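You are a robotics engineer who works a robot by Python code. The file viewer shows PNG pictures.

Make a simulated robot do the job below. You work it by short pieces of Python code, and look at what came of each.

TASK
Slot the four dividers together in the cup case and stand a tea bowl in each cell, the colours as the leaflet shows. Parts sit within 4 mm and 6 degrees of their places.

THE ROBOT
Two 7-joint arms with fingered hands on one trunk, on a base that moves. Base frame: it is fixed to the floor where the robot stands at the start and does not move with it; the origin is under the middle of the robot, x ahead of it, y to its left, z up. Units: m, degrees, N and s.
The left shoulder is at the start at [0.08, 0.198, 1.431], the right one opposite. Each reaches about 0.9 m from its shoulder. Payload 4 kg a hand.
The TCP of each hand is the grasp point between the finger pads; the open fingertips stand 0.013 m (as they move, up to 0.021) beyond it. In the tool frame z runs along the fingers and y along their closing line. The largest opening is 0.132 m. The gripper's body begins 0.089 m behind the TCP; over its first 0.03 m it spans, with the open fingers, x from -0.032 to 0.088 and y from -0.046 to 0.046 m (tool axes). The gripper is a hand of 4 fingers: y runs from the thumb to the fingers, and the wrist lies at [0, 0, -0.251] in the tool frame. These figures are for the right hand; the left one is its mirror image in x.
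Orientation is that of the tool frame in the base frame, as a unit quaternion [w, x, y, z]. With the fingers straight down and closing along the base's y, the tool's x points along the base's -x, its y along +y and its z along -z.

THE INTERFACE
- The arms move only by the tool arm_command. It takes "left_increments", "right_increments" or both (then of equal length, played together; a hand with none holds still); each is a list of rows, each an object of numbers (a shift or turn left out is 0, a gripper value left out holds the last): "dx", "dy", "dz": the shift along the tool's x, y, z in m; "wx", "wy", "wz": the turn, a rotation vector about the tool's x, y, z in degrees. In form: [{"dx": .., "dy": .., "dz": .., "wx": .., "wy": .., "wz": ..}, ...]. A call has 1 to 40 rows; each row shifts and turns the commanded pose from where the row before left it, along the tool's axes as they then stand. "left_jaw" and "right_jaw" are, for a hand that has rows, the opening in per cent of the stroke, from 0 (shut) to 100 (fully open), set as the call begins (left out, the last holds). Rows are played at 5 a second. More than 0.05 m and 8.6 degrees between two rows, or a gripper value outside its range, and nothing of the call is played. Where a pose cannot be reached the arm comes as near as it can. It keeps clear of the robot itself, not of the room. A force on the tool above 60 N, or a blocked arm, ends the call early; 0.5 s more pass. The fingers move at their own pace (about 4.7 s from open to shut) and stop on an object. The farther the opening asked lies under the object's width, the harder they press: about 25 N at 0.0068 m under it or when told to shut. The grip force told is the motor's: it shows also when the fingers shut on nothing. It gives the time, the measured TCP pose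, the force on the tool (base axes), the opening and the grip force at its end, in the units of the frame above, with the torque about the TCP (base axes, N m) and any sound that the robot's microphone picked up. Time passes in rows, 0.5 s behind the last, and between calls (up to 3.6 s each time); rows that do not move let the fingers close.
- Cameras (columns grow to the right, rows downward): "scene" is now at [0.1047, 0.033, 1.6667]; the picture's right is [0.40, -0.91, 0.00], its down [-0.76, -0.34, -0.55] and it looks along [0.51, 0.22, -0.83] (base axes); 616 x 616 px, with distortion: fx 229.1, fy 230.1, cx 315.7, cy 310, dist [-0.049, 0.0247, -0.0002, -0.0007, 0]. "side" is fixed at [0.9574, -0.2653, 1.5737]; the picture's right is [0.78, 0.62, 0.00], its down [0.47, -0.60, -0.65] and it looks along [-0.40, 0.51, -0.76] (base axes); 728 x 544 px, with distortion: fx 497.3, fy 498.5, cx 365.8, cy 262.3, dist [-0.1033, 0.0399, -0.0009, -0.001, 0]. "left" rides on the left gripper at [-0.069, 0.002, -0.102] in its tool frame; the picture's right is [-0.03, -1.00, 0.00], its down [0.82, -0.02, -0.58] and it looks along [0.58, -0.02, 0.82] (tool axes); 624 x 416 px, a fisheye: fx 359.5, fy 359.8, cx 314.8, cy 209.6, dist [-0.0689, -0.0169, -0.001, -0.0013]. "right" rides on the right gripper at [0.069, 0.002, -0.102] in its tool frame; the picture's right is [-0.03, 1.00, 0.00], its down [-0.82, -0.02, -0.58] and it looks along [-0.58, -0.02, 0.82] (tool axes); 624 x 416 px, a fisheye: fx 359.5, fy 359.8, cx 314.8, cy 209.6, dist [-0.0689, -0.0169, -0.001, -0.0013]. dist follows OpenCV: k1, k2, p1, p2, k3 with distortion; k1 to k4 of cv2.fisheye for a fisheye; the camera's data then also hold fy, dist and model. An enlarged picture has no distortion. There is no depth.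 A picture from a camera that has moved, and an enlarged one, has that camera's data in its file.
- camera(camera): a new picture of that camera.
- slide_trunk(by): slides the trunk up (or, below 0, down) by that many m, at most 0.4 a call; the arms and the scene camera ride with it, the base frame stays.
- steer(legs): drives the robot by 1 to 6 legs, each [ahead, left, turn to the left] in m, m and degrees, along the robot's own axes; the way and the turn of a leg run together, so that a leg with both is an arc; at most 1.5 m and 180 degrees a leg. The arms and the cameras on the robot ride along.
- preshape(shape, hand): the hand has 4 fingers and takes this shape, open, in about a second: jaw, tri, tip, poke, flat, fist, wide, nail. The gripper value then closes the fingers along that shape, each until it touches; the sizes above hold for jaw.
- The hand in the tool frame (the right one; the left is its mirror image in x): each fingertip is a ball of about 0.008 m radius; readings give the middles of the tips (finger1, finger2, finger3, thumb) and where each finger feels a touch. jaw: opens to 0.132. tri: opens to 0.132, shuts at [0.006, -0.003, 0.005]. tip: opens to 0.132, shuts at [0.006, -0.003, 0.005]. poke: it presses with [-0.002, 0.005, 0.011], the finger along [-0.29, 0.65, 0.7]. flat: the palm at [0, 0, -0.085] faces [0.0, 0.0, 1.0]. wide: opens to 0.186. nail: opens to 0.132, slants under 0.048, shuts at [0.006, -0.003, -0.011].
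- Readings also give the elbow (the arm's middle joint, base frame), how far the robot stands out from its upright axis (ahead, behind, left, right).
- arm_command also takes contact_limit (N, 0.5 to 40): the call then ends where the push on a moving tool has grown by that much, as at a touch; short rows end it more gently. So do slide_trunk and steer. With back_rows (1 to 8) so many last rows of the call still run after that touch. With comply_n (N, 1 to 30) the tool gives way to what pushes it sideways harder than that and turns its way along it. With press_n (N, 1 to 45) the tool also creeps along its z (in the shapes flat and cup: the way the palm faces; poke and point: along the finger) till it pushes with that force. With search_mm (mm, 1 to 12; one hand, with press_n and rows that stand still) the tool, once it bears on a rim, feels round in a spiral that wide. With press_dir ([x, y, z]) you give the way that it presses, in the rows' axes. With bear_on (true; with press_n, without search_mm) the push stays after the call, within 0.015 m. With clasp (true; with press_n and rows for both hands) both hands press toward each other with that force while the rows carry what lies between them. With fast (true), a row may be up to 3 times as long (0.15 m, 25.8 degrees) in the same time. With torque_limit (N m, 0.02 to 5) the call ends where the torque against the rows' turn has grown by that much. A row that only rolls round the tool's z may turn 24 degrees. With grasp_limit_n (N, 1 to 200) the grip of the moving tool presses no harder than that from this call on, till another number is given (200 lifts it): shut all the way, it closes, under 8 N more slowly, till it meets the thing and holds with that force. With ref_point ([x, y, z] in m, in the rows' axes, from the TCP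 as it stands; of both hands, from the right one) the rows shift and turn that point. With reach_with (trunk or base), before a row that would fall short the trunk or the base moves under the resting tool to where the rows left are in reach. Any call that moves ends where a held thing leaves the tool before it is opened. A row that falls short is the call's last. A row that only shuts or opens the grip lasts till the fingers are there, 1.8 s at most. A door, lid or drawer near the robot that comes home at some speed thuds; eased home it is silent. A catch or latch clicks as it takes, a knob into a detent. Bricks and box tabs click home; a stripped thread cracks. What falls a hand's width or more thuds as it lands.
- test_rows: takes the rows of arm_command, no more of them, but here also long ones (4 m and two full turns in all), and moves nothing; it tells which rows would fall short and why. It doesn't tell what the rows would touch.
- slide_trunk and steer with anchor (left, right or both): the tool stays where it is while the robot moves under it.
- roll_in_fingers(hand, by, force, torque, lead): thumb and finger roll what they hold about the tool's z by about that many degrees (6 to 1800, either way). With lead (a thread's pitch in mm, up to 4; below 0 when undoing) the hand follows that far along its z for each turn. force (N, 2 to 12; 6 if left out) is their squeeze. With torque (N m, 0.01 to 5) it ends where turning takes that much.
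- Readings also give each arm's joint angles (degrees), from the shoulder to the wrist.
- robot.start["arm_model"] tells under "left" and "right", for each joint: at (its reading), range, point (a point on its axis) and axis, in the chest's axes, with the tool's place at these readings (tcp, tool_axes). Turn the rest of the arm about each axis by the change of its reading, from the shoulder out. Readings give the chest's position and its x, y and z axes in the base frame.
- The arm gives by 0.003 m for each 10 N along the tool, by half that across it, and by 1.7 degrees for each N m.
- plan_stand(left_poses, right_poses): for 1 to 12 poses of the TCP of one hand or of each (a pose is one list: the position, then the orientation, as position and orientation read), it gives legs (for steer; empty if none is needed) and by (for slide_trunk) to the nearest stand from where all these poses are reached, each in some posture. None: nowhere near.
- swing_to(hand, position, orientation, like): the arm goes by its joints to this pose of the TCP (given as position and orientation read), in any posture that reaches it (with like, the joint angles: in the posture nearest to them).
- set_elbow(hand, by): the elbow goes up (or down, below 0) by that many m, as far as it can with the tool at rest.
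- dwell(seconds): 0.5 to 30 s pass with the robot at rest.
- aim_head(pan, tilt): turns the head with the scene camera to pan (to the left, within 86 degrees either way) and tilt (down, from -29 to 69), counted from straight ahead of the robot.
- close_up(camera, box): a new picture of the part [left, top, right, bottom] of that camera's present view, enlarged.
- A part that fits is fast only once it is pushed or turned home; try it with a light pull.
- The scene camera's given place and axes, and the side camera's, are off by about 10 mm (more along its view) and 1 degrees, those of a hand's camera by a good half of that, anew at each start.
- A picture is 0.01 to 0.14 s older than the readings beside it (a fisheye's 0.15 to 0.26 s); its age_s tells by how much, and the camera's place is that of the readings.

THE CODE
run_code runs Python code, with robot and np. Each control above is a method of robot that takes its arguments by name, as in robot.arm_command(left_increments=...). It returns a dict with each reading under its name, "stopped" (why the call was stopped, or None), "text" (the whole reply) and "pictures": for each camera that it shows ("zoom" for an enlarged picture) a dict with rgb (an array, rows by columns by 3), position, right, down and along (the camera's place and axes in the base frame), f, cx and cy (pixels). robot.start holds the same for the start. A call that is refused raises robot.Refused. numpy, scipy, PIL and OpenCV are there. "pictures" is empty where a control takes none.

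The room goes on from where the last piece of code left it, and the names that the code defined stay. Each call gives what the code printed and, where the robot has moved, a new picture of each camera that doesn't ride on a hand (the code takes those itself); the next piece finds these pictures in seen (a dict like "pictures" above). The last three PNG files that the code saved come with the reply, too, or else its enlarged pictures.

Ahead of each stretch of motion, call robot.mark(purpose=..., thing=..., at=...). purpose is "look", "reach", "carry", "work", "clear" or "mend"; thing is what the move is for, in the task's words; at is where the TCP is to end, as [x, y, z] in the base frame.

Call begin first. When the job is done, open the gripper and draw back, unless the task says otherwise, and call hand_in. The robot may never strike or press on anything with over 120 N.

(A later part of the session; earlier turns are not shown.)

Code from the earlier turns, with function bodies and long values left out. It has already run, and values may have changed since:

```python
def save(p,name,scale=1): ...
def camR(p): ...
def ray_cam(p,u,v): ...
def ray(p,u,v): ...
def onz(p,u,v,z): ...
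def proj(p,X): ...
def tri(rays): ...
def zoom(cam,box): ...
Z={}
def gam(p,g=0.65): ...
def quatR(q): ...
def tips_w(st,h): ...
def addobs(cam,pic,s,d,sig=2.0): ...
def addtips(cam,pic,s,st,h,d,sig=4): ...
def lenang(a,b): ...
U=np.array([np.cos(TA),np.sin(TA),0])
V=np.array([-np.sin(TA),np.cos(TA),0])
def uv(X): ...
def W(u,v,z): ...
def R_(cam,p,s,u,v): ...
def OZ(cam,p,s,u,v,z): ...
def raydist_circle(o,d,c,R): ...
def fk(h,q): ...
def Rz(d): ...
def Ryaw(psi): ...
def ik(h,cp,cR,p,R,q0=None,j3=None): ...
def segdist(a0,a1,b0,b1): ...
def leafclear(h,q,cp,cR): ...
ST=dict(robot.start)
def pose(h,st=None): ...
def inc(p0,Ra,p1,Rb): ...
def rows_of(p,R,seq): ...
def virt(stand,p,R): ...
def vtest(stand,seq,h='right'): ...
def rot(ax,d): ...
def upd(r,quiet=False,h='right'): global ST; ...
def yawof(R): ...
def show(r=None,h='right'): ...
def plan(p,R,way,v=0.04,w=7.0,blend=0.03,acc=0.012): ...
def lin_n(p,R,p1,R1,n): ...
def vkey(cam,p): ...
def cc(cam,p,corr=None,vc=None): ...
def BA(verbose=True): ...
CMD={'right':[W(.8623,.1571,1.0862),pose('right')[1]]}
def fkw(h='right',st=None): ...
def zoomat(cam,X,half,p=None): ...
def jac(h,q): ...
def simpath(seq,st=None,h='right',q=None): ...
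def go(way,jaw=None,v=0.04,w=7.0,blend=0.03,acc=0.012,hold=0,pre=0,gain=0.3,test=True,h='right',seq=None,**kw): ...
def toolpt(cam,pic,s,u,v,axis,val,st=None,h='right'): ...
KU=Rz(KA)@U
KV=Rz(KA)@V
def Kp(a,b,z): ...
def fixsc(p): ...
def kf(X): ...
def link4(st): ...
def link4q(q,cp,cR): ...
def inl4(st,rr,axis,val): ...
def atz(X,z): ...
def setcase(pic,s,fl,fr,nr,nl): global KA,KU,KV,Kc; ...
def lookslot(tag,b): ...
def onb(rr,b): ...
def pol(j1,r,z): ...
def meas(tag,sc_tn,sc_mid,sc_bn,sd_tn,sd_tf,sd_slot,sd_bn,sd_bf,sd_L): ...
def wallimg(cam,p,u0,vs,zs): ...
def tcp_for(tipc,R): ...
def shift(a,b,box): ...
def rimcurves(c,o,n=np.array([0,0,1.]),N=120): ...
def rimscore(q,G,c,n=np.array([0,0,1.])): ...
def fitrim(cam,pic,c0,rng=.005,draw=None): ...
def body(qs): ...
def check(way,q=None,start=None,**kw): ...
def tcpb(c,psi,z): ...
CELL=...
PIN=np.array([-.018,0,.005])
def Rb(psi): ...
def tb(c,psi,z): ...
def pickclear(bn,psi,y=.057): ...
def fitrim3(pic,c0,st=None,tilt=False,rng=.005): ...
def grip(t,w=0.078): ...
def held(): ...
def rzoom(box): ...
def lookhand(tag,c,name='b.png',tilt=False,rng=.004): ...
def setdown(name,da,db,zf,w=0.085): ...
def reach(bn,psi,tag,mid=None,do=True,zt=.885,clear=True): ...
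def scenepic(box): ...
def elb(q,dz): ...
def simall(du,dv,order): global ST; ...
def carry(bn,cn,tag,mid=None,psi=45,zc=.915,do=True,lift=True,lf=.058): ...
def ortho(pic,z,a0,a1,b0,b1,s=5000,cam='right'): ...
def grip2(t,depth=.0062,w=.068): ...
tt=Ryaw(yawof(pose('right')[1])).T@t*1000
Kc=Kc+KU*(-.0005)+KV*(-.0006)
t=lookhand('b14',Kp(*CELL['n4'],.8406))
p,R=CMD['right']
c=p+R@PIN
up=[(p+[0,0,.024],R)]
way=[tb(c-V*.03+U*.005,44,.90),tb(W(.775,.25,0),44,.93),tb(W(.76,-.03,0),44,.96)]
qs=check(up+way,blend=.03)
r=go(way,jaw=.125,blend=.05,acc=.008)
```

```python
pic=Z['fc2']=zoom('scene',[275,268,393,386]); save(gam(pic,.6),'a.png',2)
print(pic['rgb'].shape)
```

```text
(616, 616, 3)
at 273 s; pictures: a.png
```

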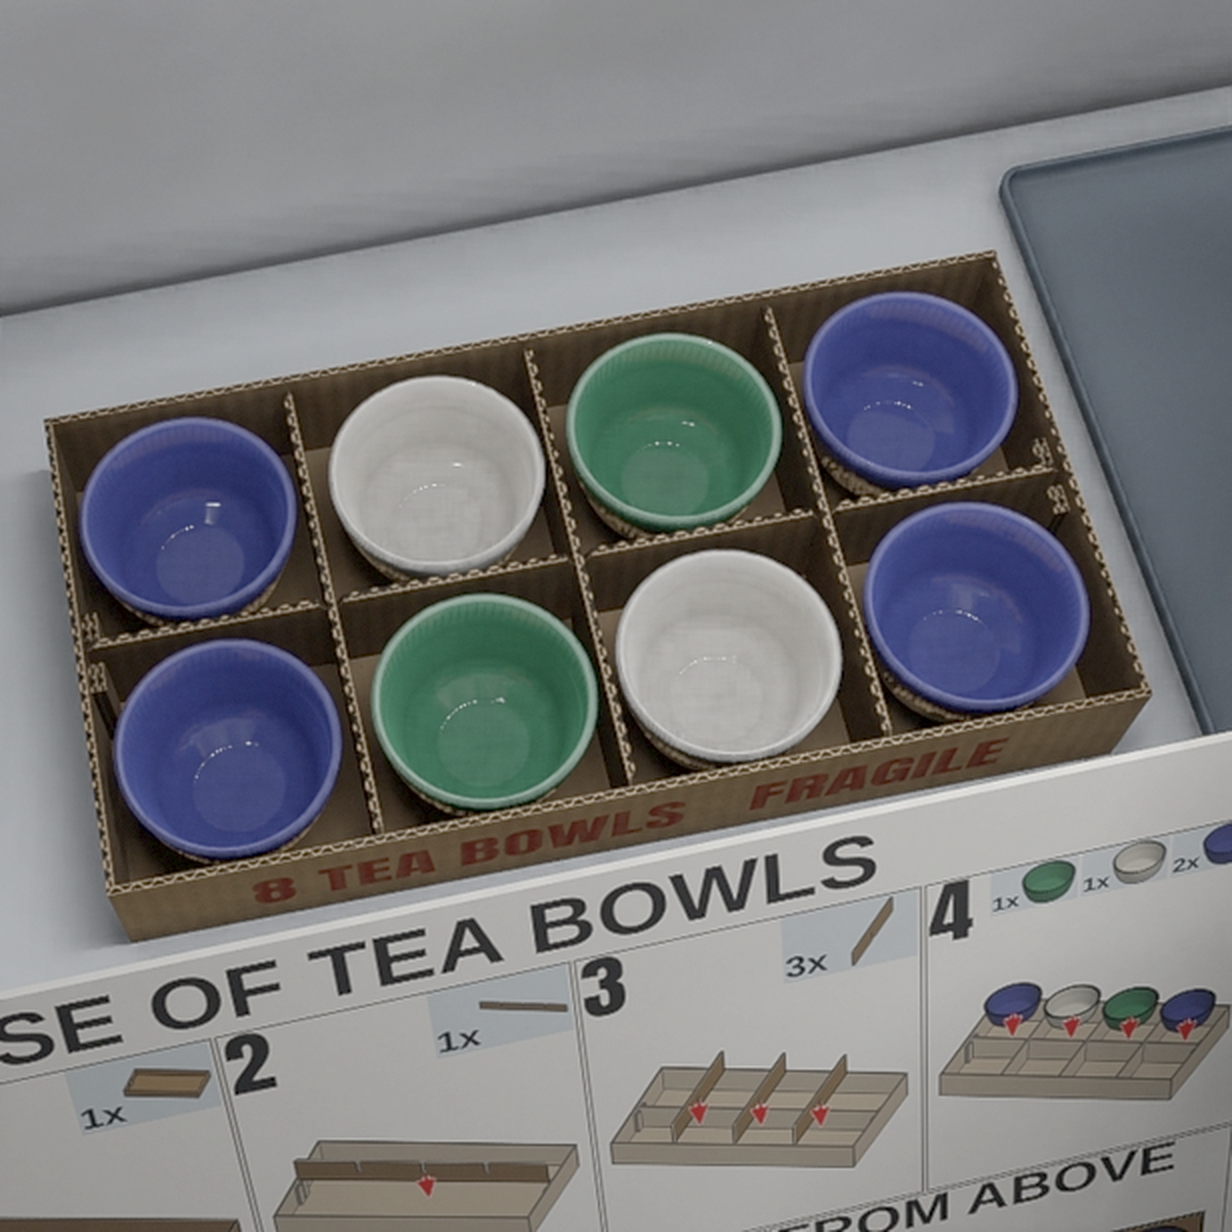

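```python
setcase(pic,2,(44,419),(996,250),(1152,694),(107,896))
for k,(a,b) in CELL.items():
    c,s=fitrim('scene',pic,Kp(a,b,.8406)); d=(kf(c)[:2]-[a,b])*1000; print(k,d.round(1),round(float(np.linalg.norm(d)),1))
for n,x in dict(s3=[(290,397),(379,832)],s2=[(530,352),(633,784)],s1=[(769,310),(887,732)],L=[(88,649),(1053,470)]).items():
    print(n,[kf(OZ('scene',pic,2,*u,.8445))[:2] for u in x])
print(ST['right_width'],ST['left_width'])
```

```text
case [0.8085 0.3193 0.8465] -0.76 [array([0.0973, 0.1931]), array([ 0.097 , -0.1936]), array([-0.097 , -0.1932]), array([-0.0973,  0.1937])]
f1 [ 0.  -0.2] 0.2
f2 [-0.  -0.6] 0.6
f3 [-0.4 -1.8] 1.9
f4 [ 0.5 -0.1] 0.5
n1 [0.3 1.6] 1.7
n2 [-0.7  1.8] 1.9
n3 [-0.6 -1.2] 1.3
n4 [ 0.  -0.8] 0.8
s3 [array([0.0887, 0.0968]), array([-0.0924,  0.0945])]
s2 [array([ 0.0896, -0.    ]), array([-0.0927,  0.0008])]
s1 [array([ 0.0893, -0.0976]), array([-0.0915, -0.0947])]
L [array([-0.0014,  0.1886]), array([-0.0013, -0.1865])]
0.1254 0.1318
at 273 s; pictures: none, as the robot has not moved
```

Request:
hand_in()

```text
Handed in.
```

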